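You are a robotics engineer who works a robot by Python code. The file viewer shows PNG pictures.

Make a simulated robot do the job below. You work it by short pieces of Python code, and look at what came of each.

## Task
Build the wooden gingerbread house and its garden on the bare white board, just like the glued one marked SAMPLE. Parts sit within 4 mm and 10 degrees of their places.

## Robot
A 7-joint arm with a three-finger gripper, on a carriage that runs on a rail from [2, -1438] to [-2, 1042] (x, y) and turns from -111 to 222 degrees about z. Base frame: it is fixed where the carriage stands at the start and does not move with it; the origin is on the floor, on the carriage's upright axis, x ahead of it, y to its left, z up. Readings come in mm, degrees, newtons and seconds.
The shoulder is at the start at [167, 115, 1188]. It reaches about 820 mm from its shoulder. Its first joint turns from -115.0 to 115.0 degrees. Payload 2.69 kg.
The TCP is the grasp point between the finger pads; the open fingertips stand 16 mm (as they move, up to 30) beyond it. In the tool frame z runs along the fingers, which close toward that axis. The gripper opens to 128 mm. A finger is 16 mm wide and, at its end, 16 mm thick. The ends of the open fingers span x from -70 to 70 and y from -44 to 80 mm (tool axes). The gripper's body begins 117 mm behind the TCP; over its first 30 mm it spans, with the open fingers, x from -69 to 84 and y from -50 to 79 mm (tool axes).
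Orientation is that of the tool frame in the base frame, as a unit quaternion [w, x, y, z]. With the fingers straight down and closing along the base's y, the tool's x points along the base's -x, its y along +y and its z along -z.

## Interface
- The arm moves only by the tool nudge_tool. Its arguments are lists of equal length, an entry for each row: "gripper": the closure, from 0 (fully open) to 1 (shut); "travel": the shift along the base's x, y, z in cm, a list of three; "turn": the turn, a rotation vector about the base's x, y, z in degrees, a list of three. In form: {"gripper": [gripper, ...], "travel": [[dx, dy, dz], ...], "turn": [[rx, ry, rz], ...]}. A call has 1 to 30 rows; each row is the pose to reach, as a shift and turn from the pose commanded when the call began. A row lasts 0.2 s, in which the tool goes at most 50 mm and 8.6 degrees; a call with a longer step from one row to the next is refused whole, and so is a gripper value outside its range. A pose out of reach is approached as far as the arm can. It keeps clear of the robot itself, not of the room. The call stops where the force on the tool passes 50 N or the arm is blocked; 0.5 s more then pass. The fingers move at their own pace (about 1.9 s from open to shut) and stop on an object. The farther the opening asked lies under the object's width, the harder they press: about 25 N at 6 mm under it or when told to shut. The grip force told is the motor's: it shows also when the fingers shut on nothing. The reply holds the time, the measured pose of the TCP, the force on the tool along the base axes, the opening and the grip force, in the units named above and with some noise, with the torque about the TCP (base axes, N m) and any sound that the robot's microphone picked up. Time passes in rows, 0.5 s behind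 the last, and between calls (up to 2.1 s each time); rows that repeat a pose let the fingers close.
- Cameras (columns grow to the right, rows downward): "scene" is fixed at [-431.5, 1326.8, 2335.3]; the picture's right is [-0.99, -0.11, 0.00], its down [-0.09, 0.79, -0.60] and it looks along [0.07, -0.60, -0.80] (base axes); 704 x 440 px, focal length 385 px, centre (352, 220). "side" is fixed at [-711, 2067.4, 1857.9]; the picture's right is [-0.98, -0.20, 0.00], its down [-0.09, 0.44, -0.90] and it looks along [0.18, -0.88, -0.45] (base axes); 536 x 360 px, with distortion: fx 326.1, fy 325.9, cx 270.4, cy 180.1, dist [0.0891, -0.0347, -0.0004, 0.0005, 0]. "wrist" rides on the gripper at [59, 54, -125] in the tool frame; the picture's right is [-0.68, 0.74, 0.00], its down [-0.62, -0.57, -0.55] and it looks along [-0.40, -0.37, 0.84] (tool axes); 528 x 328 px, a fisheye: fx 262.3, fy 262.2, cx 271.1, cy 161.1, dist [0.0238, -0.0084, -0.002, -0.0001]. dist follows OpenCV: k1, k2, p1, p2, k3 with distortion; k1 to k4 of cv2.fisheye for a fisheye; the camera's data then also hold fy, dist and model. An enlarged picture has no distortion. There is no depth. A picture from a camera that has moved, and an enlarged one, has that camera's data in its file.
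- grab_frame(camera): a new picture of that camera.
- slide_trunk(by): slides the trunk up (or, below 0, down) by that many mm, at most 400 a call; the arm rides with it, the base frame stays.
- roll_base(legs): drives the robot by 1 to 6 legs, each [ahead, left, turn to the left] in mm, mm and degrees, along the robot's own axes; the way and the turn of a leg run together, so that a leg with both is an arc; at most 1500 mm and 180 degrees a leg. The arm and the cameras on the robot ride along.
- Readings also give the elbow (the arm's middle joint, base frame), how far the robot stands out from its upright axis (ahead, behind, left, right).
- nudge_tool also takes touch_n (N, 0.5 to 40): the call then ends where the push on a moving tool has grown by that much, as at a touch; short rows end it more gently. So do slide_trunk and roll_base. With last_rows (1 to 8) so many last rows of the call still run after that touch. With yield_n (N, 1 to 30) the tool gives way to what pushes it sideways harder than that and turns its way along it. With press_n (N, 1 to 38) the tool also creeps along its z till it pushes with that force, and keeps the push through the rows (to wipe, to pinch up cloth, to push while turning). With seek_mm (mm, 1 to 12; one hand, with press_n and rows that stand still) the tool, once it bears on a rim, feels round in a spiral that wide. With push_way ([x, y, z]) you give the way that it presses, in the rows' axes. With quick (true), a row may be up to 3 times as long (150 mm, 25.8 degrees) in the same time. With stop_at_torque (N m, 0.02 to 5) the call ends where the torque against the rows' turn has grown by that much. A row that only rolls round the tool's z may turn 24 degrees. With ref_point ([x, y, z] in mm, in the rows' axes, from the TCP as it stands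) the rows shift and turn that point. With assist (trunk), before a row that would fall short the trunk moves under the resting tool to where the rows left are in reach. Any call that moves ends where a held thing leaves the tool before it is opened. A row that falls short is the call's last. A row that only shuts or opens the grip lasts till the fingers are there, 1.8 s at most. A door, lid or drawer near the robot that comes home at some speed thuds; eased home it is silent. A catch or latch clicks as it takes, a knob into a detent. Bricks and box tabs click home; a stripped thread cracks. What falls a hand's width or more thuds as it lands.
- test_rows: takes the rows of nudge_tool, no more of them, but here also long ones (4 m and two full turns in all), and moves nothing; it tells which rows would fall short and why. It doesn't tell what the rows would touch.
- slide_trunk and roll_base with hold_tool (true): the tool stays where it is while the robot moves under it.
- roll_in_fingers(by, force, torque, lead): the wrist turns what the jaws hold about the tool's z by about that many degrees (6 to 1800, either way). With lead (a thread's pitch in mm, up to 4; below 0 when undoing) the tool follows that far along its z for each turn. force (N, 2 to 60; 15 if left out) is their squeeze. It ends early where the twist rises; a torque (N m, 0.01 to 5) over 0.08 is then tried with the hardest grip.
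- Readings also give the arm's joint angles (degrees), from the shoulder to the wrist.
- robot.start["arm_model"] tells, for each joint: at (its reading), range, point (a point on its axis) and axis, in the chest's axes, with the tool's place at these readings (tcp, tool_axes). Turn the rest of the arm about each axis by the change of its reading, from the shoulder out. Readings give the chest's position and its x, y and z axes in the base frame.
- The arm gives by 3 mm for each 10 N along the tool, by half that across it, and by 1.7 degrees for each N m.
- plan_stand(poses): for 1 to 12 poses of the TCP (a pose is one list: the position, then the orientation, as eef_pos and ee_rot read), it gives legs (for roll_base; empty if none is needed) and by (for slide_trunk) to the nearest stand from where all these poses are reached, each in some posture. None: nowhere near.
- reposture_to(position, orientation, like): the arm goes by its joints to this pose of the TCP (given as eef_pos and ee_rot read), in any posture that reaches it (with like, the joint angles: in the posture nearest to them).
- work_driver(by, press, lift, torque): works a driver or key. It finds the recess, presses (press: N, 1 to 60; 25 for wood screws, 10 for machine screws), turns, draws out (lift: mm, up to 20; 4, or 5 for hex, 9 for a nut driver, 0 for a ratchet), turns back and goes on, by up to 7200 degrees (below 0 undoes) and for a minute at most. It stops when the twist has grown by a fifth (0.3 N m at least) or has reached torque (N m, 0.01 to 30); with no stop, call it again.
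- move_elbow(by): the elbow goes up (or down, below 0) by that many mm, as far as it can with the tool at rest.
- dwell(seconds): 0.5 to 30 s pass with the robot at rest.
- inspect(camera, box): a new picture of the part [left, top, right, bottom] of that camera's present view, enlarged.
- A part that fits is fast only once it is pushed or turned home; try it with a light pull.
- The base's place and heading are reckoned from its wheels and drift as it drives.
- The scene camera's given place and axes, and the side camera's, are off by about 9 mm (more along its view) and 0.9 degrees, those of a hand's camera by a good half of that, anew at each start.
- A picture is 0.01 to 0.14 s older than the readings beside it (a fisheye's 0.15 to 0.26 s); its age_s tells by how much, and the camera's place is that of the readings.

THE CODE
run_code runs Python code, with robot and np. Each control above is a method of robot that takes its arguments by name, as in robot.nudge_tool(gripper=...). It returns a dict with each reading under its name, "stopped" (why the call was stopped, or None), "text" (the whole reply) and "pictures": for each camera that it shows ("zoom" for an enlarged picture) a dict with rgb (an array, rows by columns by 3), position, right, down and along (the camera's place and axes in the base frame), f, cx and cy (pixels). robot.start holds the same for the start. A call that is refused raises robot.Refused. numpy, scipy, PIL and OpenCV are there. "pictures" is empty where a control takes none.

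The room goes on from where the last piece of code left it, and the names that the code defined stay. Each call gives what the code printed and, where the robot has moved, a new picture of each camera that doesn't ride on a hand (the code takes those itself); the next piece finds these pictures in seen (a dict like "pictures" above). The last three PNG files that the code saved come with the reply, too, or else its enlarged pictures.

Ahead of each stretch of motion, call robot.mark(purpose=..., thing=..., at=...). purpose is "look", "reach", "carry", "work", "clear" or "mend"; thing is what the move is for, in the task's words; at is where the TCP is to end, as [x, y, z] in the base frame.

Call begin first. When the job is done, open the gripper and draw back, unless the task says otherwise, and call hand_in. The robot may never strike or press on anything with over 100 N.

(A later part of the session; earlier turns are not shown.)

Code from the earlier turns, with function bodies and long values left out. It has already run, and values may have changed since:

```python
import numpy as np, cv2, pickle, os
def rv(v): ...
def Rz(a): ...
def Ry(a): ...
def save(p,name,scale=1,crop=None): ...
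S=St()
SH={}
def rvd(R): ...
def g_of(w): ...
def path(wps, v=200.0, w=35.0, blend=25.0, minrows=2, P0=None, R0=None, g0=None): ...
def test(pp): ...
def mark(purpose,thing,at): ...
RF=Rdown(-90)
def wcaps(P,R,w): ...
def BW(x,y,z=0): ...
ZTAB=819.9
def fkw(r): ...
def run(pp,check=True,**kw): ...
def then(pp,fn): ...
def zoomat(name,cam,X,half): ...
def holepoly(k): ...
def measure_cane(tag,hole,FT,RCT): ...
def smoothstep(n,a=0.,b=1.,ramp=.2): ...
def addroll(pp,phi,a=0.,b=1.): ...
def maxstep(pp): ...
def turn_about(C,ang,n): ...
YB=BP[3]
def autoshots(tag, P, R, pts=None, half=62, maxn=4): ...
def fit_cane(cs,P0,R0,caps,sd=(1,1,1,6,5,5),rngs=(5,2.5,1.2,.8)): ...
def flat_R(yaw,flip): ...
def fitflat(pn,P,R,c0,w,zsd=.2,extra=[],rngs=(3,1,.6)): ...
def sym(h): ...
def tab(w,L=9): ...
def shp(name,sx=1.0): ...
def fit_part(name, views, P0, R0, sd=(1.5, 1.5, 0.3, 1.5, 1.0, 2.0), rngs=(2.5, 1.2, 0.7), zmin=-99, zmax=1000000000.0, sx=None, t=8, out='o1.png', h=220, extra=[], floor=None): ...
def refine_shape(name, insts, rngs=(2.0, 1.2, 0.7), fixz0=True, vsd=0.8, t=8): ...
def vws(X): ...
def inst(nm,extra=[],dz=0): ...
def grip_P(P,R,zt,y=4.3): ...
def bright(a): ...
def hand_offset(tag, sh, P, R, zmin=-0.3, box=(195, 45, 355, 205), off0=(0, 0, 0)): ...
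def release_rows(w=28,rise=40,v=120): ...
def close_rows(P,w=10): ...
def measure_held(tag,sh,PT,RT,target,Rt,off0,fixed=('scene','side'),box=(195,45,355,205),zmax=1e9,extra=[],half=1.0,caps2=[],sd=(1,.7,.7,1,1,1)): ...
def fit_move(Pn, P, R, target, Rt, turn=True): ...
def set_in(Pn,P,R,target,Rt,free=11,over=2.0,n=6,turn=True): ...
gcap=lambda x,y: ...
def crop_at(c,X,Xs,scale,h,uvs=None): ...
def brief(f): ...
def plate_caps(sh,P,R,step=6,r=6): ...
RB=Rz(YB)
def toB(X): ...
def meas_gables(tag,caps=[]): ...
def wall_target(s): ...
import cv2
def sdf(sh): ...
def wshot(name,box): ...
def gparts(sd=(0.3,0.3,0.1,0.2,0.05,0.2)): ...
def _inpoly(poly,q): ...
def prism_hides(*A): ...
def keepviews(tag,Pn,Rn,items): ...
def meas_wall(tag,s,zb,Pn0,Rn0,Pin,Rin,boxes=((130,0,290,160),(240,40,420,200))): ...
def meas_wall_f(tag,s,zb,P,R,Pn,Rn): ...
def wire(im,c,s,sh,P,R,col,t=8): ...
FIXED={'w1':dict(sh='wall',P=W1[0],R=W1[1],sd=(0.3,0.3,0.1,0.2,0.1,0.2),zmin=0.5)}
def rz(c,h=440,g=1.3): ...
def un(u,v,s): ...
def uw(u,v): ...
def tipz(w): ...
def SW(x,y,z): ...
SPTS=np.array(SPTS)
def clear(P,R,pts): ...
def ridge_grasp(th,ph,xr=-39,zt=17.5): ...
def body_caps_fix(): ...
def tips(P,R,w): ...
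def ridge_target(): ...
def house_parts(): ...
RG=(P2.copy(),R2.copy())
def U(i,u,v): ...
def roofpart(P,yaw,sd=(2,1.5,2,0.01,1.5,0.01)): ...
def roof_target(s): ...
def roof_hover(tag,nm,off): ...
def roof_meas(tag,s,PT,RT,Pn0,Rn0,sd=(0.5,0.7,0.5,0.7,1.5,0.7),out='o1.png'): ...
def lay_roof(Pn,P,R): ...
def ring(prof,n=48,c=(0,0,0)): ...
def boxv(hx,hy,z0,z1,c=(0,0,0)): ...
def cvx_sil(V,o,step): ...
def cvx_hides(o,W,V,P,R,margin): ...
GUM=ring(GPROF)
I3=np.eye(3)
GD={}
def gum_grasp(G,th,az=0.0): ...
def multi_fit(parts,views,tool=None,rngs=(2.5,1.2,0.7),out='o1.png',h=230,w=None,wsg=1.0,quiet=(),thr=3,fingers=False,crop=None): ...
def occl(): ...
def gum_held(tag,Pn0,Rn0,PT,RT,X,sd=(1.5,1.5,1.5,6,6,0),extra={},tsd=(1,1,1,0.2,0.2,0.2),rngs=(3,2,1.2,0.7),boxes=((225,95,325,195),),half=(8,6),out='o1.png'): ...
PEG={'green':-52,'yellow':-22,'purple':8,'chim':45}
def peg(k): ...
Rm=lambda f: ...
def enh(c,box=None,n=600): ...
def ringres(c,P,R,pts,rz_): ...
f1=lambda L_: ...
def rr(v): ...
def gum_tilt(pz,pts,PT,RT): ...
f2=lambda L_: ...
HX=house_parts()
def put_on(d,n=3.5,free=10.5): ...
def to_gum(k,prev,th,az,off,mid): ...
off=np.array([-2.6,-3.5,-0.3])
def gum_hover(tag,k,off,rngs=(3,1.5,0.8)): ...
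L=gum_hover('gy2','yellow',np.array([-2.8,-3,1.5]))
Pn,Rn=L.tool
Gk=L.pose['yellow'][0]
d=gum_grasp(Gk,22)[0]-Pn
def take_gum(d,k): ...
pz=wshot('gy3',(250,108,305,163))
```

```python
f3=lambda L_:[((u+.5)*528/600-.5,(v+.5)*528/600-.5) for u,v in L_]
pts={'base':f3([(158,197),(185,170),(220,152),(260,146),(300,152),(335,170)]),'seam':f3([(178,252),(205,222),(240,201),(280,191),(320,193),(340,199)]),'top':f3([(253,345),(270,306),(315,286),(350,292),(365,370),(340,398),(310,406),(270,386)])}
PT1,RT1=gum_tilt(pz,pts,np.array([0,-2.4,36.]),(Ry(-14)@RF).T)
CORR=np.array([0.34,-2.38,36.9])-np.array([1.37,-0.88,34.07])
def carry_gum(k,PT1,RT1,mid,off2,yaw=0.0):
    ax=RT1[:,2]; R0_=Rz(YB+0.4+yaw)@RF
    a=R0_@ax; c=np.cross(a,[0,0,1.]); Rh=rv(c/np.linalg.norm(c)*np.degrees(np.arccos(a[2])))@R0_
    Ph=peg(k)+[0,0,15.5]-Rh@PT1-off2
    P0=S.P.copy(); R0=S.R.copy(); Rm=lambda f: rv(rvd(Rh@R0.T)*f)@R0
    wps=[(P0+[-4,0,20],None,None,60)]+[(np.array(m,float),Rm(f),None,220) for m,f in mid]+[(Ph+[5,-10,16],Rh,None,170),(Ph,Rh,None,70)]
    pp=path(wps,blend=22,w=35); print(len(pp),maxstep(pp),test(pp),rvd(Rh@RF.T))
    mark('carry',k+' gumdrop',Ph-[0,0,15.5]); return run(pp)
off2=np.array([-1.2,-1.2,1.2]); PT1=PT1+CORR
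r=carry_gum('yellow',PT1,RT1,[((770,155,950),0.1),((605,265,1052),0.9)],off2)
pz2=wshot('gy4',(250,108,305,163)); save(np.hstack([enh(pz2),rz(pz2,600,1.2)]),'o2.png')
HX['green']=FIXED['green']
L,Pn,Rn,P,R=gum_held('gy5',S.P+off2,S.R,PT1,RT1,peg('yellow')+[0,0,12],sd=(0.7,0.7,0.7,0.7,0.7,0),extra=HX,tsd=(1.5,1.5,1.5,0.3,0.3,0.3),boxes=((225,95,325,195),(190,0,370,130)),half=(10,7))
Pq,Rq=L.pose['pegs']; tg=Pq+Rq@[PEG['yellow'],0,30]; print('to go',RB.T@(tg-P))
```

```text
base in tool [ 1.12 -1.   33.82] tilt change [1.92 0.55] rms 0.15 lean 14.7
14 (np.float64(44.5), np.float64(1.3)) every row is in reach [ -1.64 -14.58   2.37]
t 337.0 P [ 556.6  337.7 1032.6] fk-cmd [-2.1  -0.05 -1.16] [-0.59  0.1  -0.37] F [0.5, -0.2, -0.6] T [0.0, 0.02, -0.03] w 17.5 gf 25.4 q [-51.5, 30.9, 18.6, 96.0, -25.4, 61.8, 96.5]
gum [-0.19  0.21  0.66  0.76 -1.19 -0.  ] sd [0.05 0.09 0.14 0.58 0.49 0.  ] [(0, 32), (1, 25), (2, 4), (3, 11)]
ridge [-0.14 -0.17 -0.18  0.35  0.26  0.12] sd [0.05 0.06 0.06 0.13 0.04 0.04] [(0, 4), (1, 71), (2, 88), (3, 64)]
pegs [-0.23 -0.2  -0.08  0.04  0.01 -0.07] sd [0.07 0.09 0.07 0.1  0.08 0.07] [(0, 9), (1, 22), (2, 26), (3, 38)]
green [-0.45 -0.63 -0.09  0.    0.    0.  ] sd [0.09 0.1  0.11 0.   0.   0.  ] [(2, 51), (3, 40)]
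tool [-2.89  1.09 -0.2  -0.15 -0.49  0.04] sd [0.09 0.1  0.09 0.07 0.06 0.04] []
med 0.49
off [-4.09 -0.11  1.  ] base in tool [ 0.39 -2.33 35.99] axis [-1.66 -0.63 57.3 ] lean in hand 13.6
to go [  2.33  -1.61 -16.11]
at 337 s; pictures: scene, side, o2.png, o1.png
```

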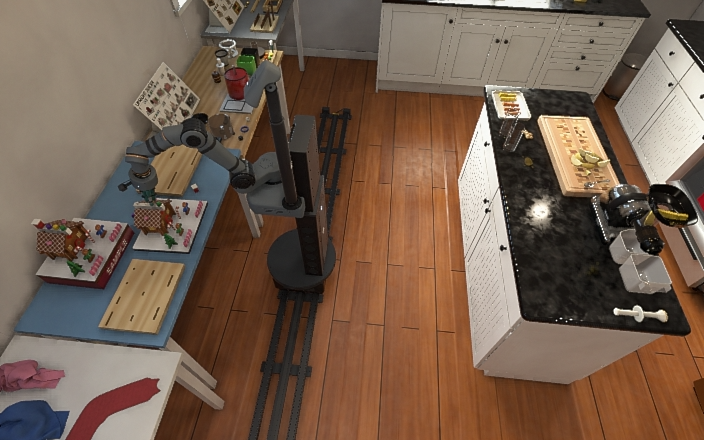

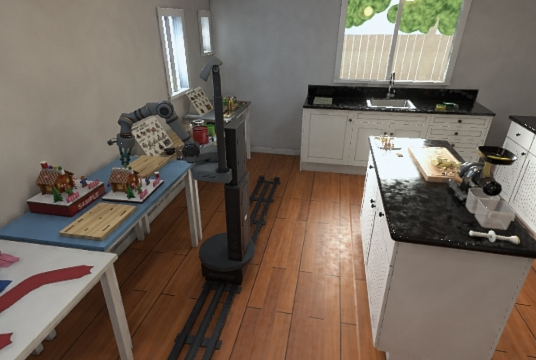

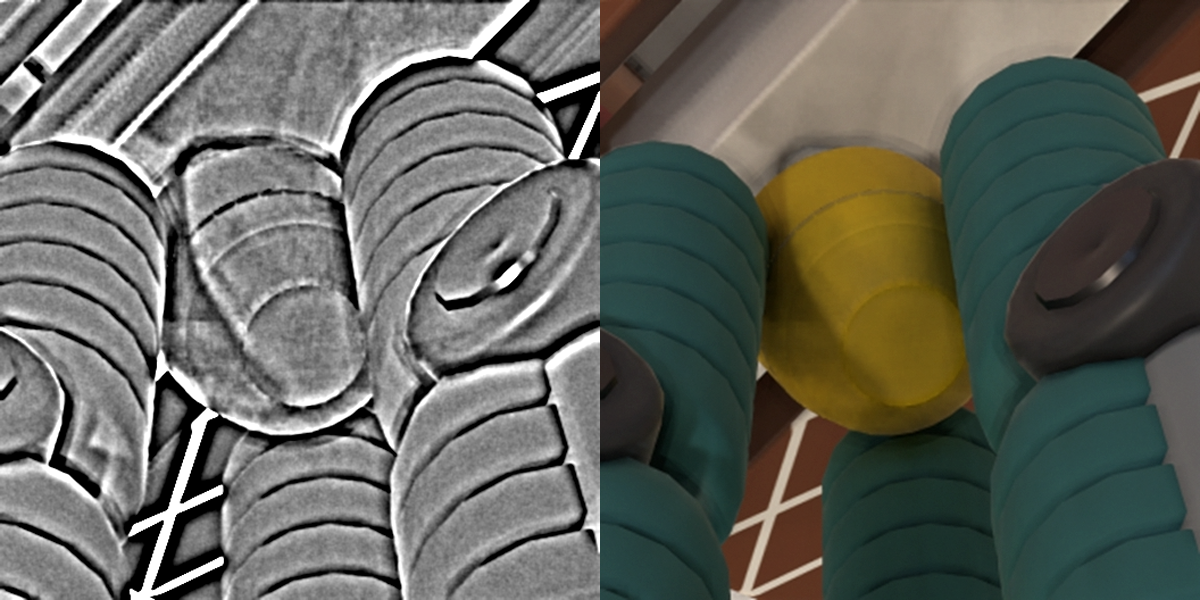

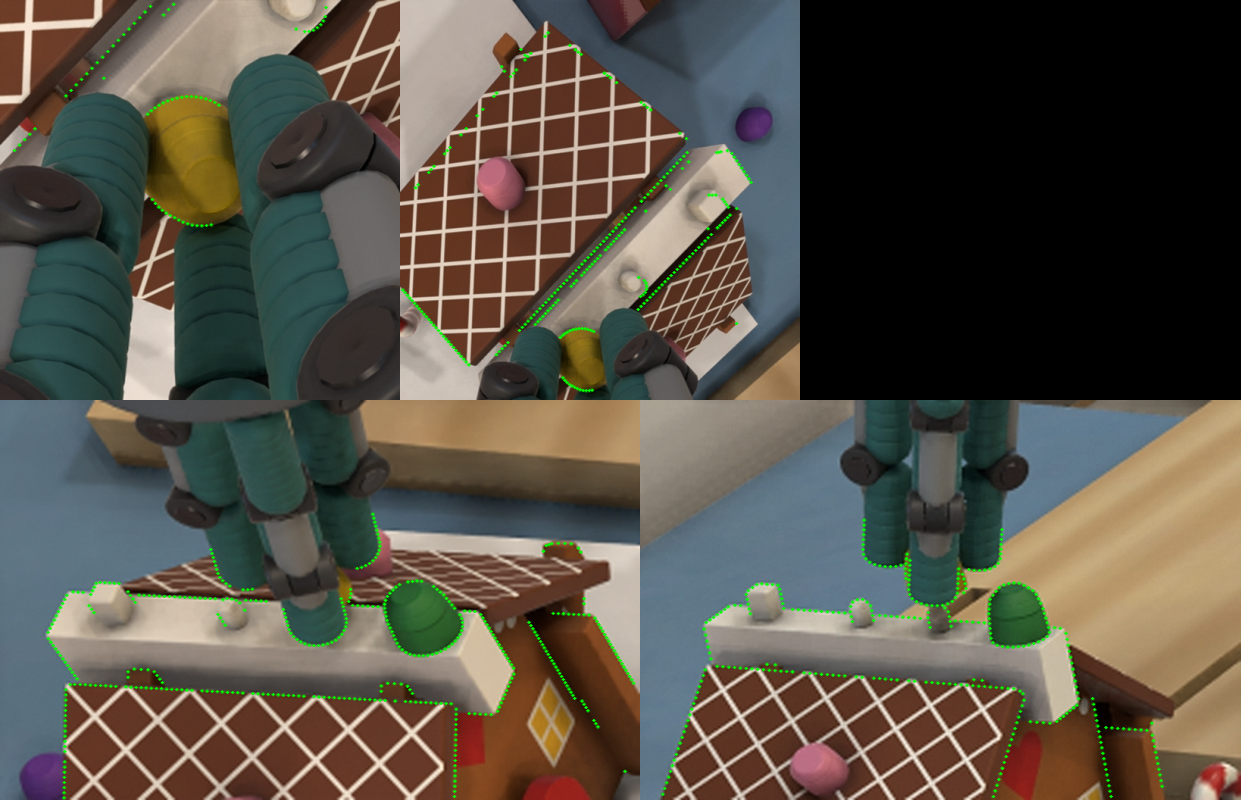

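```python
Pf,Rf=fkw(S.last)
for o_ in ([-3.7,-0.6,0.7],):
    L,Pn,Rn,P,R=gum_held('gy6',S.P+o_,rv([0.15,0.45,0.15])@Rf,PT1,RT1,peg('yellow')+[0,0,12],sd=(0.7,0.7,0.7,0.7,0.7,0),extra=HX,tsd=(1.5,1.5,1.5,0.3,0.3,0.3),rngs=(4,3,2,1.2,0.7),boxes=((225,95,325,195),(190,0,370,130)),half=(10,7))
    Pq,Rq=L.pose['pegs']; tg=Pq+Rq@[PEG['yellow'],0,30]; print('to go',RB.T@(tg-P),rvd(Rn@S.R.T))
```

```text
gum [-0.28 -0.06 -0.08  1.05 -1.99 -0.  ] sd [0.05 0.09 0.13 0.57 0.46 0.  ] [(0, 32), (1, 24), (2, 6), (3, 7)]
ridge [-0.14 -0.23 -0.16 -0.02  0.23  0.12] sd [0.05 0.06 0.05 0.11 0.04 0.03] [(0, 27), (1, 103), (2, 89), (3, 64)]
pegs [-0.17 -0.23 -0.09  0.03  0.04 -0.  ] sd [0.07 0.09 0.07 0.1  0.08 0.07] [(0, 10), (1, 31), (2, 26), (3, 38)]
green [-0.45 -0.63 -0.09  0.    0.    0.  ] sd [0.09 0.1  0.11 0.   0.   0.  ] [(2, 52), (3, 40)]
tool [ 1.59 -1.67 -0.64 -0.72 -0.37 -0.  ] sd [0.09 0.12 0.09 0.08 0.05 0.03] []
med 0.41
off [-2.11 -2.27  0.06] base in tool [ 0.2  -2.48 36.72] axis [-1.78  0.06 57.3 ] lean in hand 12.9
to go [  0.91   1.44 -14.36] [-1.17  0.18 -0.22]
at 337 s; pictures: o1.png
```

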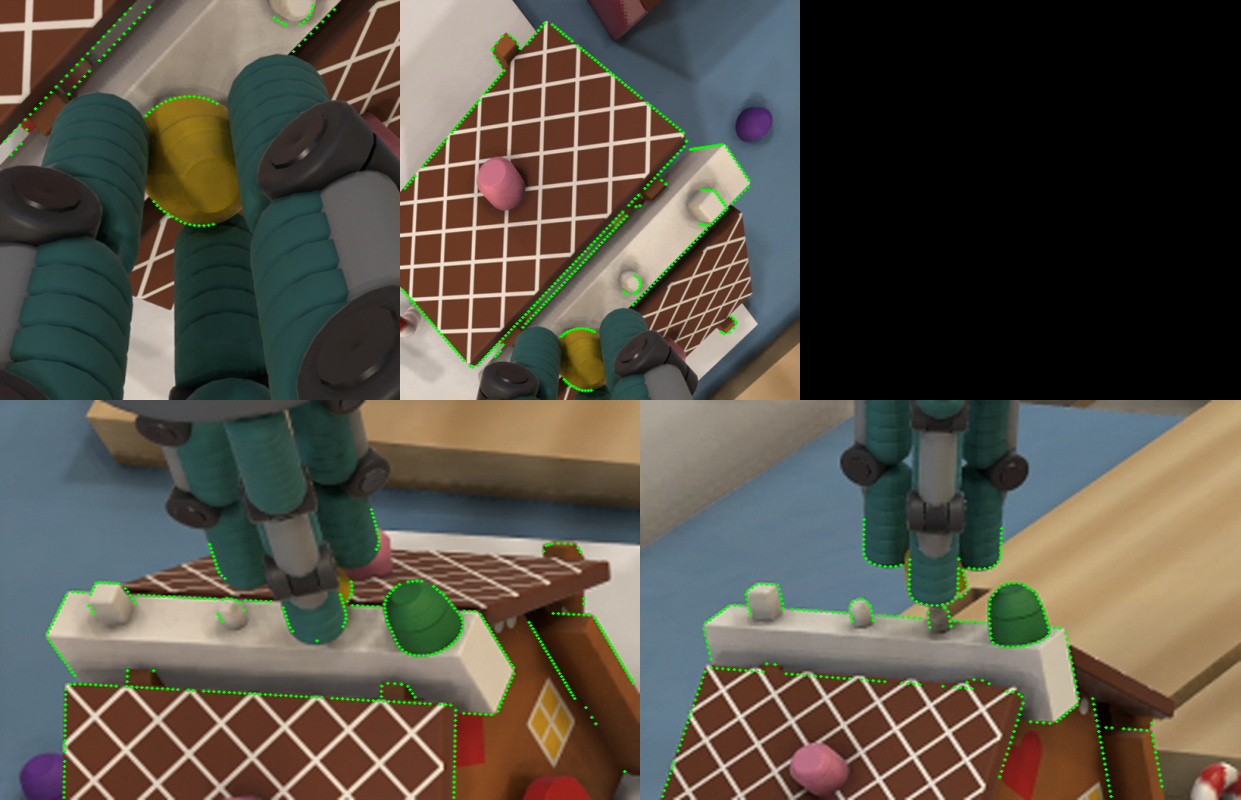

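```python
r=robot.dwell(seconds=0.5); S.last=r
Pf,Rf=fkw(r); print('fk-cmd',Pf-S.P,rvd(Rf@S.R.T))
L,Pn,Rn,P,R=gum_held('gy7',S.P+[-3.2,-1.2,0.5],rv([-0.3,0.3,0.2])@Rf,PT1,RT1,peg('yellow')+[0,0,12],sd=(0.7,0.7,0.7,0.7,0.7,0),extra=HX,tsd=(1.5,1.5,1.5,0.3,0.3,0.3),rngs=(4,3,2,1.2,0.7),boxes=((225,95,325,195),(190,0,370,130)),half=(10,7))
Pq,Rq=L.pose['pegs']; tg=Pq+Rq@[PEG['yellow'],0,30]; print('to go',RB.T@(tg-P),rvd(Rn@S.R.T))
a,b=SH['gy6a1']['rgb'].astype(float),SH['gy7a1']['rgb'].astype(float)
print(cv2.phaseCorrelate(a[:380].mean(2),b[:380].mean(2)))
```

```text
fk-cmd [-1.7   0.01 -1.06] [-0.62  0.02 -0.21]
gum [-0.1   0.35  1.15  0.81 -0.96 -0.  ] sd [0.05 0.09 0.12 0.57 0.47 0.  ] [(0, 32), (1, 25), (2, 6), (3, 11)]
ridge [-0.21 -0.   -0.08  0.38  0.24  0.13] sd [0.05 0.05 0.05 0.1  0.04 0.03] [(0, 26), (1, 109), (2, 87), (3, 64)]
pegs [-0.2  -0.18 -0.09  0.03  0.03 -0.02] sd [0.07 0.09 0.07 0.1  0.08 0.07] [(0, 13), (1, 33), (2, 27), (3, 37)]
green [-0.45 -0.64 -0.09  0.    0.    0.  ] sd [0.09 0.1  0.11 0.   0.   0.  ] [(2, 52), (3, 40)]
tool [-0.05  0.83  0.08  0.14  0.36 -0.19] sd [0.08 0.09 0.07 0.07 0.05 0.03] []
med 0.42
off [-3.25 -0.37  0.58] base in tool [ 0.52 -2.15 35.53] axis [-0.23 -0.06 57.3 ] lean in hand 13.9
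to go [  2.22  -1.07 -16.04] [-0.78  0.69 -0.2 ]
((6.553375828457661, 2.533739086592334), 0.7808675613356751)
at 338 s; pictures: scene, side, o1.png
```

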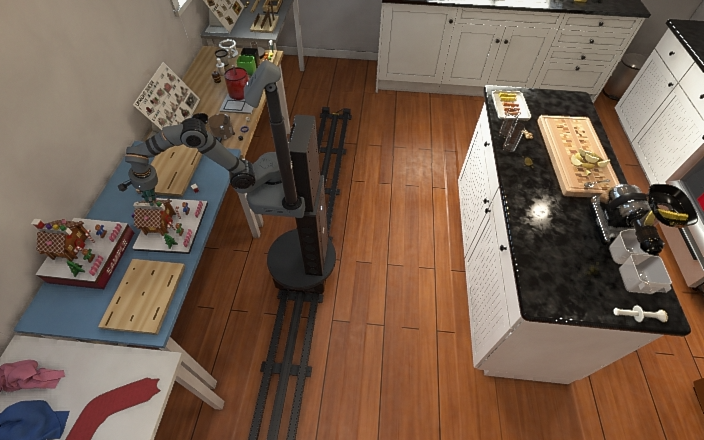

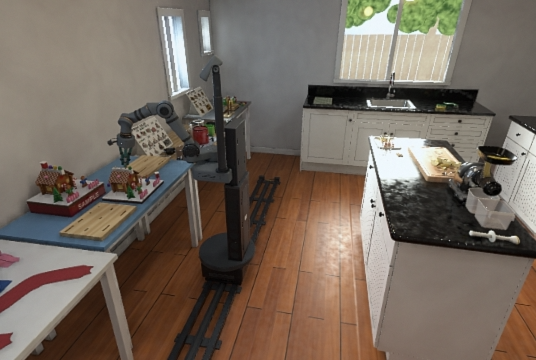

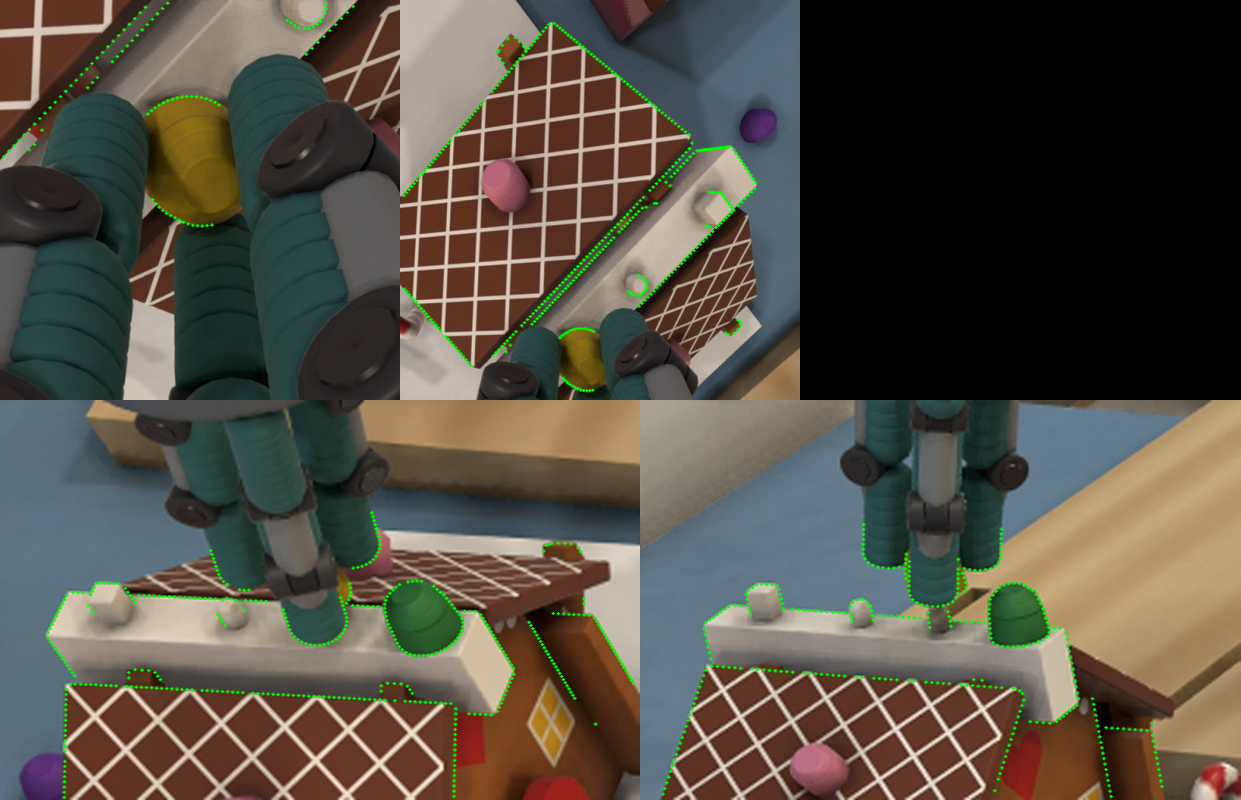

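```python
d=put_on(tg-P+[0,0.2,0])
PT1,RT1=Rn.T@(P-Pn),Rn.T@R
L,Pn,Rn,P,R=gum_held('gy8',Pn+d,Rn,PT1,RT1,peg('yellow')+[0,0,8],sd=(0.5,0.5,0.5,1,1,0),extra=HX,tsd=(1,1,1,0.2,0.2,0.2),boxes=((225,95,325,195),(190,0,370,130)),half=(10,7))
print('to go',RB.T@(tg-P))
```

```text
t 339.6 P [ 559.5  335.8 1015.7] fk-cmd [ 0.39 -0.71  0.39] [-0.49 -0.1  -0.26] F [0.5, -0.1, 3.9] T [0.06, 0.01, 0.01] w 17.5 gf 24.4 q [-51.7, 31.7, 20.2, 97.7, -24.3, 57.5, 97.7]
above aim by -1.8
gum [ 0.06 -0.04  0.07  0.34 -0.73 -0.  ] sd [0.05 0.09 0.12 0.72 0.58 0.  ] [(0, 32), (1, 25), (2, 5), (3, 10)]
ridge [ 0.73 -0.43 -0.07  0.31  0.23  0.05] sd [0.05 0.05 0.06 0.1  0.04 0.03] [(0, 29), (1, 112), (2, 79), (3, 58)]
pegs [ 0.81 -0.49 -0.04  0.07  0.18 -0.08] sd [0.07 0.09 0.07 0.1  0.08 0.08] [(0, 19), (1, 33), (2, 21), (3, 28)]
green [ 0.73 -0.98 -0.04  0.    0.    0.  ] sd [0.09 0.1  0.11 0.   0.   0.  ] [(2, 51), (3, 39)]
tool [ 1.56 -0.46  1.94 -0.13 -0.02 -0.05] sd [0.07 0.09 0.08 0.07 0.05 0.03] []
med 0.42
off [-1.69 -0.83  2.52] base in tool [ 0.54 -1.97 35.5 ] axis [-0.97 -0.29 57.3 ] lean in hand 13.2
to go [-1.72  0.38 -0.22]
at 340 s; pictures: scene, side, o1.png
```

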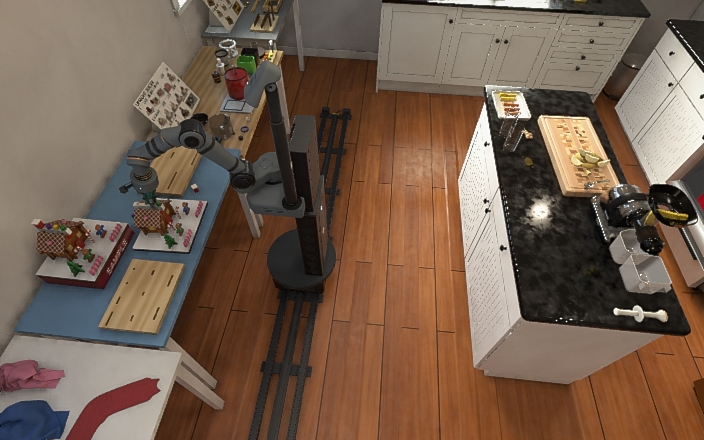

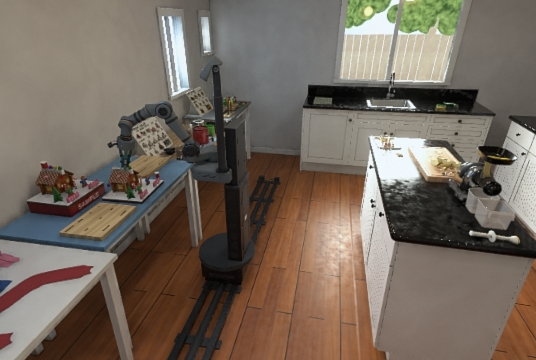

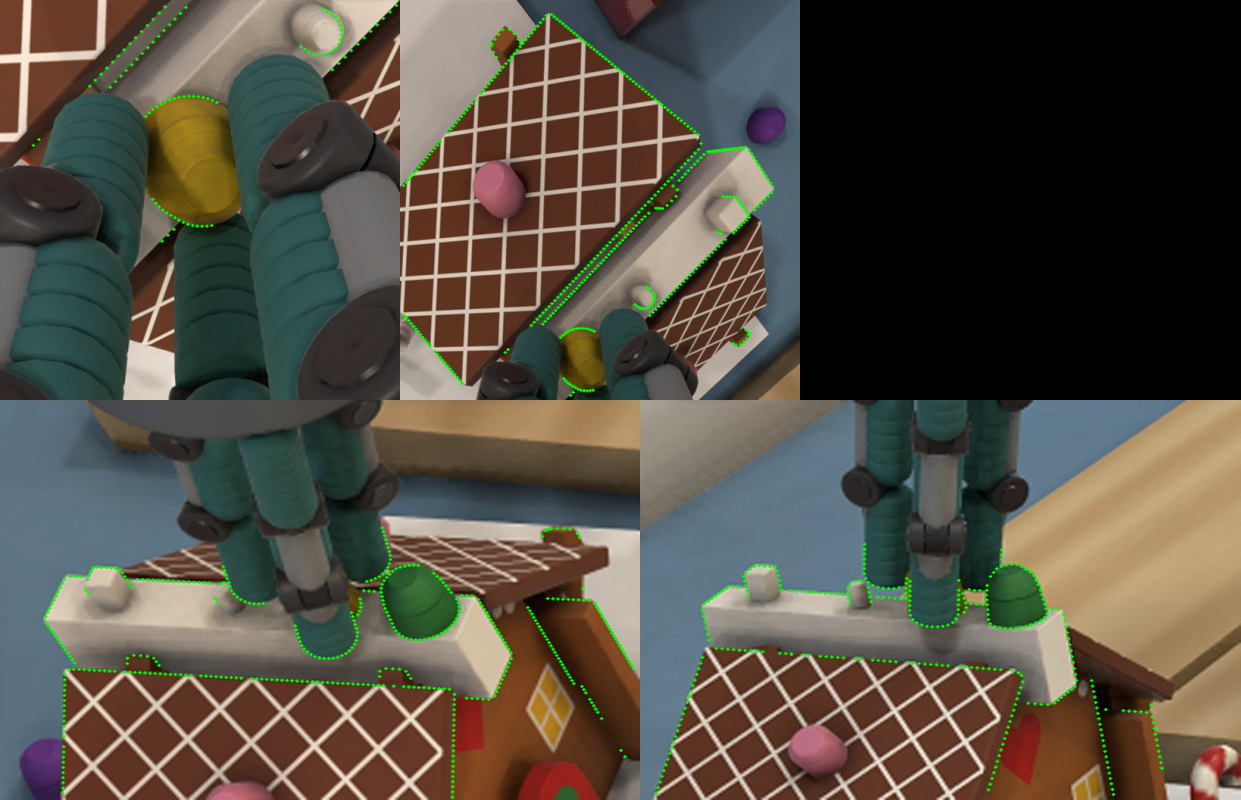

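```python
FIXED['yellow']=dict(cvx=[GUM],P=peg('yellow'),R=I3,sd=(0.7,0.7,0.3,0,0,0))
HP=np.array([RG[0]+RG[1]@[x,y,z] for x in(40,65) for y in(-9,9) for z in(0,30,41)]+[roof_target(s_)[0]+roof_target(s_)[1]@[60,3,z] for s_ in(-1,1) for z in range(-40,41,10)]+[peg(k)+[0,0,19] for k in('green','yellow')])
off=np.array([-2.6,-2.8,0.8])
Pg,Rg=gum_grasp(GD['purple'],8,16); Ph=Pg-24*Rg[:,2]-off
print(Pg,np.hypot(*(Pg-280*Rg[:,2]-off-[59,99,0])[:2]))
P0=S.P.copy(); R0=S.R.copy(); Rm=lambda f: rv(rvd(Rg@R0.T)*f)@R0
wps=[(P0-38*R0[:,2],None,g_of(27),100),(np.array([712,300,1050.]),Rm(0.9),g_of(30),220),(Ph-70*Rg[:,2]+[4,0,0],Rg,None,200),(Ph-20*Rg[:,2],Rg,None,180),(Ph,Rg,None,80)]
pp=[(P0,R0,g_of(27))]+path(wps,g0=g_of(27),blend=20,w=38)
print(len(pp),maxstep(pp),test(pp+[(Pg-off-[0,0,2],Rg,S.g)]))
def fclear(P,R,w,pts):
    best=1e9
    for a,b,r_ in wcaps(P,R,w):
        t=np.clip((pts-a)@(b-a)/((b-a)@(b-a)),0,1); best=min(best,np.linalg.norm(pts-a-t[:,None]*(b-a),axis=1).min()-r_)
    return round(best)
for a in pp+[(Pg-off,Rg,0)]: print(a[0].round(0),clear(a[0]+off,a[1],HP),clear(a[0]+off,a[1],SPTS),fclear(a[0]+off,a[1],30,HP))
```

```text
[736.5  297.71 850.75] 670.3548995254887
14 (np.float64(42.1), np.float64(3.5)) every row is in reach
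[ 560.  336. 1014.] (np.float64(139.0), np.float64(125.0)) (np.float64(229.0), np.float64(251.0)) 12
[ 558.  336. 1021.] (np.float64(146.0), np.float64(133.0)) (np.float64(236.0), np.float64(258.0)) 12
[ 553.  337. 1038.] (np.float64(161.0), np.float64(150.0)) (np.float64(253.0), np.float64(274.0)) 16
[ 565.  334. 1050.] (np.float64(172.0), np.float64(159.0)) (np.float64(258.0), np.float64(279.0)) 18
[ 602.  325. 1050.] (np.float64(174.0), np.float64(154.0)) (np.float64(244.0), np.float64(265.0)) 27
[ 643.  316. 1050.] (np.float64(172.0), np.float64(155.0)) (np.float64(227.0), np.float64(254.0)) 21
[ 684.  306. 1050.] (np.float64(176.0), np.float64(164.0)) (np.float64(216.0), np.float64(242.0)) 27
[ 712.  300. 1038.] (np.float64(173.0), np.float64(156.0)) (np.float64(201.0), np.float64(227.0)) 42
[ 720.  299. 1002.] (np.float64(144.0), np.float64(121.0)) (np.float64(170.0), np.float64(197.0)) 38
[727. 298. 965.] (np.float64(117.0), np.float64(84.0)) (np.float64(137.0), np.float64(167.0)) 37
[731. 297. 930.] (np.float64(96.0), np.float64(52.0)) (np.float64(110.0), np.float64(137.0)) 38
[733. 299. 898.] (np.float64(80.0), np.float64(25.0)) (np.float64(86.0), np.float64(110.0)) 35
[735. 299. 880.] (np.float64(76.0), np.float64(20.0)) (np.float64(75.0), np.float64(97.0)) 34
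[736. 300. 874.] (np.float64(75.0), np.float64(20.0)) (np.float64(71.0), np.float64(93.0)) 34
[739. 301. 850.] (np.float64(76.0), np.float64(18.0)) (np.float64(56.0), np.float64(78.0)) 38
at 340 s; pictures: scene, side
```

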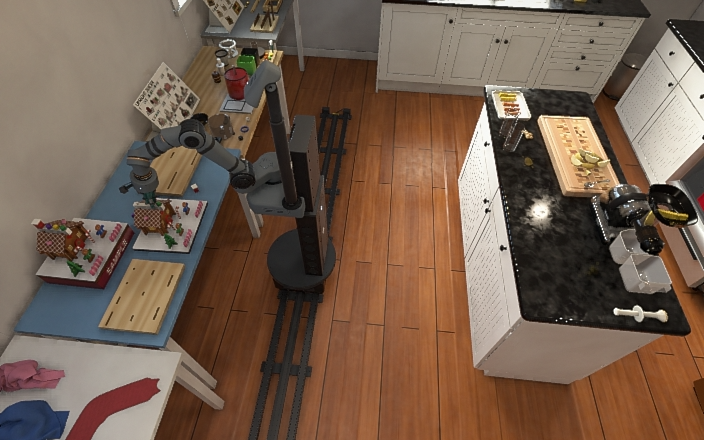

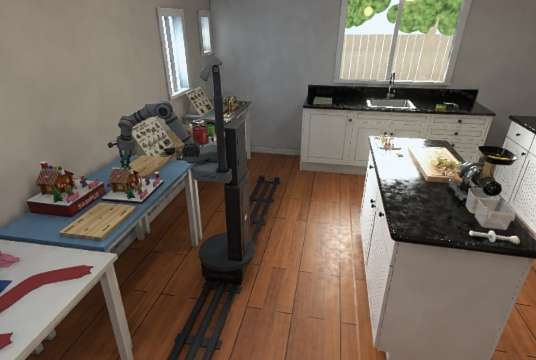

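```python
mark('clear','yellow gumdrop',P0-38*R0[:,2]); run(pp[:3])
mark('reach','purple gumdrop',Pg-off); r=run(pp[3:]+[pp[-1]])
L=gum_hover('gp2','purple',off,rngs=(4,3,1.5,0.8))
Pn,Rn=L.tool; Gk=L.pose['purple'][0]; d=gum_grasp(Gk,8,16)[0]-Pn; print('to grip pose',d)
```

```text
t 341.1 P [ 554.2  336.  1038. ] fk-cmd [-0.43 -0.59 -1.53] [-0.48 -0.09 -0.29] F [-0.8, 0.7, 0.1] T [0.03, 0.02, 0.03] w 27.6 gf 0.0 q [-51.4, 30.8, 17.6, 96.1, -25.5, 62.6, 96.0]
t 343.9 P [736.5 298.4 873.3] fk-cmd [-0.17 -1.23 -1.41] [-0.44  0.13 -0.35] F [0.2, -0.2, -0.4] T [0.03, 0.01, -0.03] w 29.5 gf 0.1 q [-15.4, -1.4, 66.8, 40.7, -22.1, 76.4, 70.0]
purple [ 0.79 -0.63 -0.54  0.    0.   -0.  ] sd [0.12 0.12 0.12 0.   0.   0.  ] [(0, 72), (1, 15), (2, 27)]
tool [ 0.16  1.35 -0.31 -0.02  0.01 -0.05] sd [0.13 0.13 0.16 0.04 0.04 0.04] []
med 0.64
off [-2.44 -1.45  0.49] gum in tool [-1.64 -1.03 55.43]
to grip pose [  3.83  -1.06 -23.46]
at 344 s; pictures: scene, side, o1.png
```

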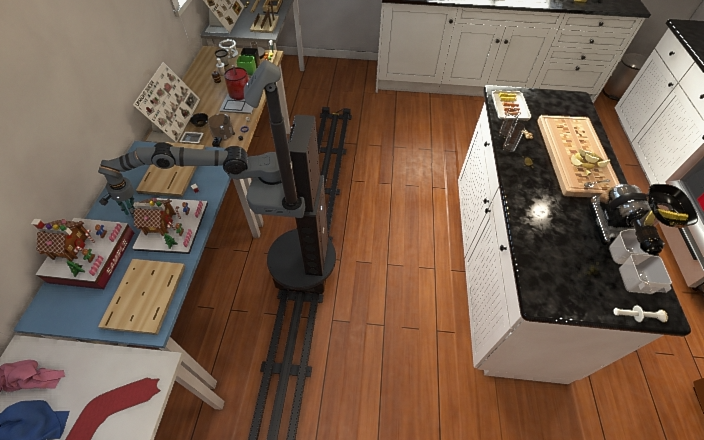

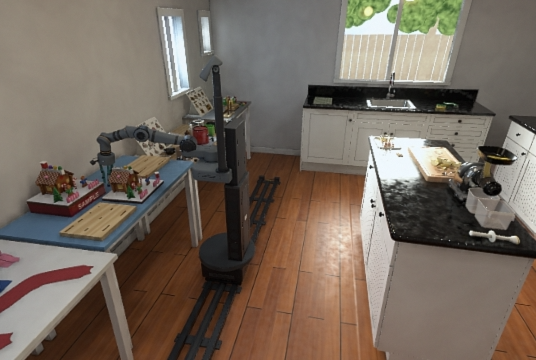

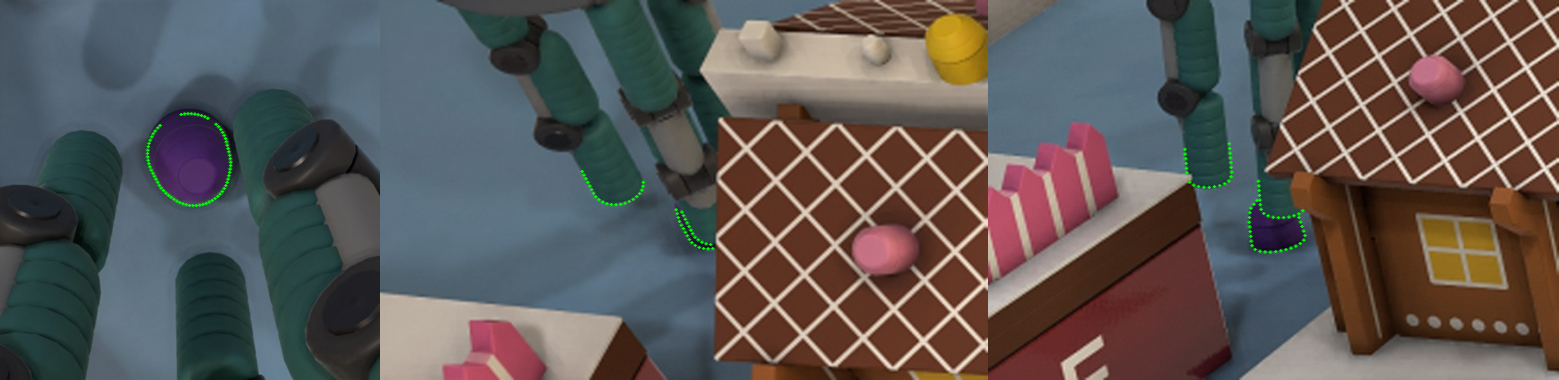

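```python
r=take_gum(np.array([4.0,-1.0,-23.2]),'purple')
pz=wshot('gp3',(250,108,305,163))
def enh2(c,n=600):
    g=np.ascontiguousarray(c['rgb']).astype(np.float32)[...,[0,2]].mean(2); g=cv2.GaussianBlur(g,(0,0),1.0); g=g-cv2.GaussianBlur(g,(0,0),6)
    return cv2.resize(np.clip(128+g*20,0,255).astype(np.uint8),(n,n),interpolation=cv2.INTER_CUBIC)[...,None].repeat(3,2)
save(np.hstack([enh2(pz),rz(pz,600,2.2)]),'o1.png')
```

```text
t 346.5 P [739.5 296.8 853.2] fk-cmd [-0.32 -1.32 -1.17] [-0.49  0.03 -0.35] F [-0.8, -0.1, 2.7] T [-0.01, 0.04, -0.01] w 18.4 gf 24.6 q [-15.4, -1.2, 70.1, 39.1, -21.4, 74.2, 70.6]
at 347 s; pictures: scene, side, o1.png
```

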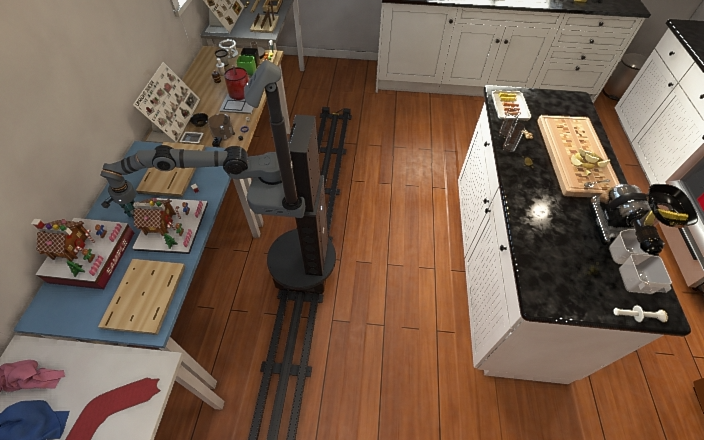

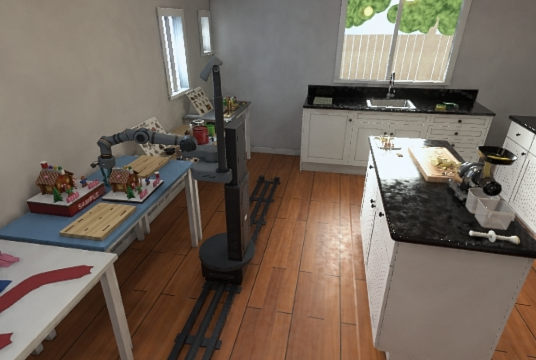

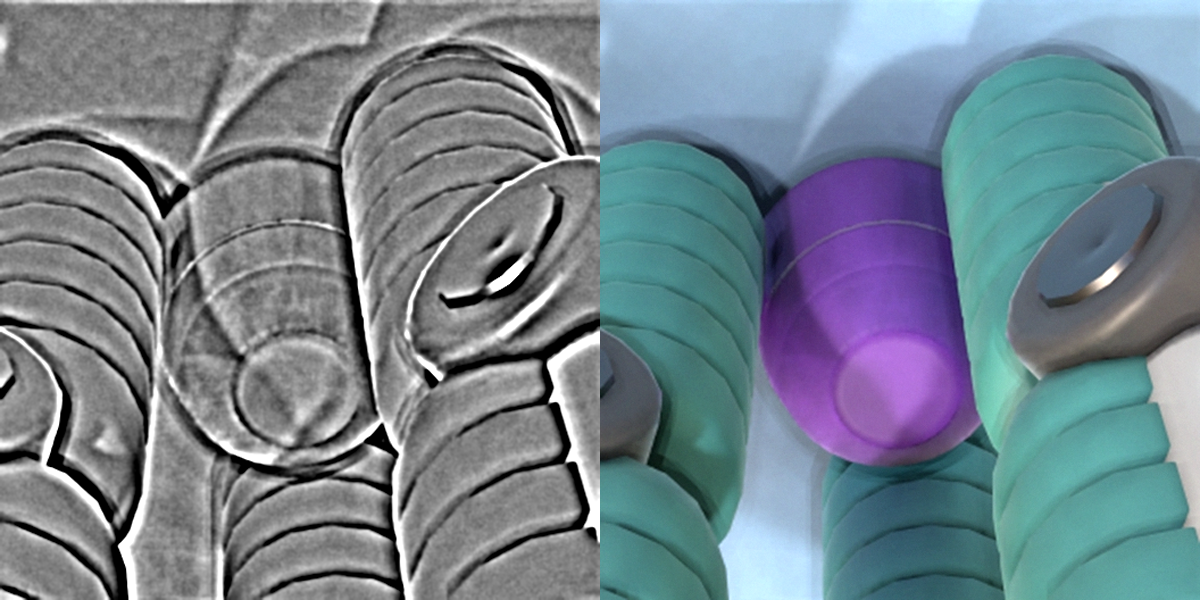

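```python
pts={'base':f3([(165,217),(195,181),(235,162),(275,156),(315,161),(338,168)]),'seam':f3([(172,292),(195,258),(230,234),(270,223),(310,224),(345,232)]),'top':f3([(236,390),(252,352),(297,333),(340,348),(359,388),(340,428),(297,446),(253,428)])}
PT1,RT1=gum_tilt(pz,pts,np.array([0,-1,31.]),(Ry(-5)@RF).T)
PT1=PT1+CORR*0.8
def carry_gum(k,PT1,RT1,mid,off2,yaw=0.0):
    ax=RT1[:,2]; R0_=Rz(YB+0.4+yaw)@RF
    a=R0_@ax; c=np.cross(a,[0,0,1.]); Rh=rv(c/np.linalg.norm(c)*np.degrees(np.arccos(a[2])))@R0_
    Ph=peg(k)+[0,0,15.5]-Rh@PT1-off2
    P0=S.P.copy(); R0=S.R.copy(); Rm=lambda f: rv(rvd(Rh@R0.T)*f)@R0
    wps=[(P0-20*R0[:,2],None,None,60)]+[(np.array(m,float),Rm(f),None,220) for m,f in mid]+[(Ph+[6,-3,16],Rh,None,170),(Ph,Rh,None,70)]
    pp=path(wps,blend=22,w=35); print(len(pp),maxstep(pp),test(pp),rvd(Rh@RF.T))
    for a in pp: print(a[0].round(0),clear(a[0]+off2,a[1],HP),fclear(a[0]+off2,a[1],18,HP))
    return pp+[pp[-1]],Ph
off2=np.array([-2.2,-0.9,1.0])
pp,Ph=carry_gum('purple',PT1,RT1,[((729,298,950),0.0),((714,300,1052),0.3)],off2)
```

```text
base in tool [ 0.11 -0.03 33.28] tilt change [ 3.   -1.89] rms 0.16 lean 4.3
12 (np.float64(44.7), np.float64(3.0)) would fall short: row 6, 7 (row 6: the arm is stretched; short by 32.0 mm and 1.0 degrees; another posture of the arm reaches the last pose; with assist the robot looks for a place from which the rows are in reach) [-2.94 -3.17  2.38]
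[739. 298. 855.] (np.float64(77.0), np.float64(20.0)) 38
[738. 298. 867.] (np.float64(76.0), np.float64(21.0)) 36
[734. 298. 897.] (np.float64(82.0), np.float64(25.0)) 38
[730. 298. 941.] (np.float64(103.0), np.float64(62.0)) 42
[724. 299. 985.] (np.float64(134.0), np.float64(105.0)) 43
[ 717.  300. 1027.] (np.float64(167.0), np.float64(146.0)) 50
[ 699.  305. 1050.] (np.float64(182.0), np.float64(170.0)) 41
[ 667.  315. 1050.] (np.float64(174.0), np.float64(166.0)) 23
[ 634.  326. 1049.] (np.float64(169.0), np.float64(162.0)) 22
[ 606.  335. 1046.] (np.float64(165.0), np.float64(160.0)) 21
[ 596.  339. 1036.] (np.float64(157.0), np.float64(151.0)) 16
[ 594.  340. 1031.] (np.float64(153.0), np.float64(146.0)) 13
at 347 s; pictures: scene, side
```

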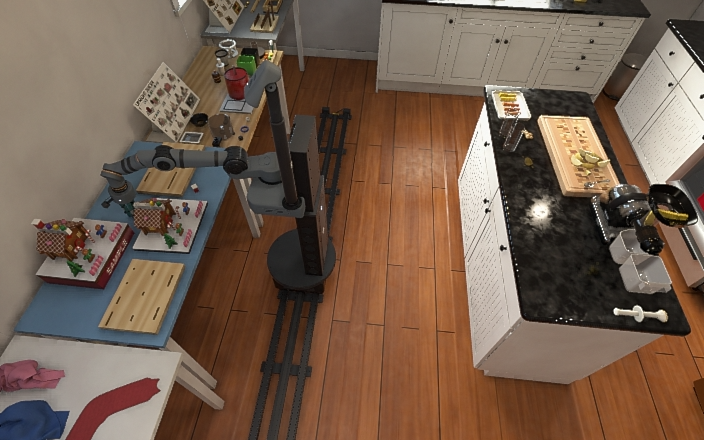

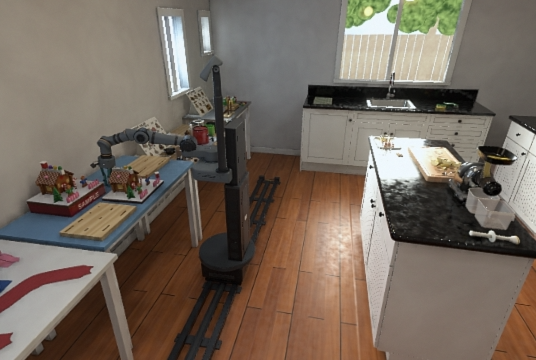

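```python
pp,Ph=carry_gum('purple',PT1,RT1,[((724,294,950),0.0),((692,284,1012),0.0),((645,300,1046),0.4)],off2)
print(test(pp))
if test(pp).startswith('every'):
    mark('carry','purple gumdrop',Ph-[0,0,15.5]); r=run(pp)
    HX['yellow']=FIXED['yellow']
    Pf,Rf=fkw(r)
    L,Pn,Rn,P,R=gum_held('gp5',Pf+[-1.6,-0.5,1.6],rv([-0.2,0.5,0.1])@Rf,PT1,RT1,peg('purple')+[0,0,12],sd=(0.7,0.7,0.7,0.7,0.7,0),extra=HX,tsd=(1.5,1.5,1.5,0.3,0.3,0.3),rngs=(4,3,2,1.2,0.7),boxes=((225,95,325,195),(170,0,370,150)),half=(10,7))
    Pq,Rq=L.pose['pegs']; tg=Pq+Rq@[PEG['purple'],0,30]; print('to go',RB.T@(tg-P),rvd(Rn@S.R.T))
```

```text
11 (np.float64(44.3), np.float64(5.0)) every row is in reach [-2.94 -3.17  2.38]
[739. 298. 854.] (np.float64(77.0), np.float64(20.0)) 38
[738. 298. 867.] (np.float64(76.0), np.float64(21.0)) 36
[733. 297. 895.] (np.float64(80.0), np.float64(23.0)) 37
[725. 294. 939.] (np.float64(97.0), np.float64(59.0)) 39
[710. 290. 977.] (np.float64(117.0), np.float64(97.0)) 33
[ 687.  287. 1013.] (np.float64(140.0), np.float64(133.0)) 29
[ 656.  297. 1037.] (np.float64(157.0), np.float64(152.0)) 19
[ 627.  315. 1046.] (np.float64(164.0), np.float64(159.0)) 20
[ 605.  333. 1045.] (np.float64(165.0), np.float64(159.0)) 20
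[ 596.  339. 1036.] (np.float64(157.0), np.float64(150.0)) 15
[ 594.  340. 1031.] (np.float64(153.0), np.float64(146.0)) 13
every row is in reach
t 349.3 P [ 594.9  339.  1032.6] fk-cmd [ 0.37  0.22 -0.51] [-0.55  0.   -0.07] F [-0.2, -0.5, -0.6] T [0.0, 0.01, -0.02] w 18.8 gf 25.2 q [-23.8, -3.3, 33.6, 68.7, -31.7, 91.2, 88.9]
gum [ 0.39  1.    3.02  0.47 -1.67 -0.  ] sd [0.05 0.07 0.12 0.53 0.51 0.  ] [(0, 36), (1, 24), (2, 12), (3, 11)]
ridge [ 0.28 -0.48 -0.13  0.39  0.26  0.05] sd [0.05 0.06 0.05 0.12 0.04 0.03] [(0, 25), (1, 69), (2, 72), (3, 58)]
pegs [ 0.32 -0.29 -0.01  0.05  0.06 -0.07] sd [0.07 0.1  0.08 0.1  0.08 0.09] [(0, 18), (1, 18), (2, 12), (3, 28)]
green [ 0.25 -1.07 -0.07  0.   -0.    0.  ] sd [0.09 0.1  0.11 0.   0.   0.  ] [(2, 52), (3, 40)]
yellow [ 1.11 -0.88 -0.19  0.   -0.    0.  ] sd [0.09 0.1  0.11 0.   0.   0.  ] [(2, 55), (3, 40)]
tool [-0.88  0.83 -0.14 -0.5  -0.36  0.06] sd [0.09 0.11 0.09 0.07 0.07 0.04] []
med 0.45
off [-2.11  0.55  0.95] base in tool [ 0.2  -0.41 32.51] axis [-1.49  0.69 57.3 ] lean in hand 3.8
to go [ -0.34  -2.14 -18.53] [-1.25  0.14  0.08]
at 349 s; pictures: scene, side, o1.png
```

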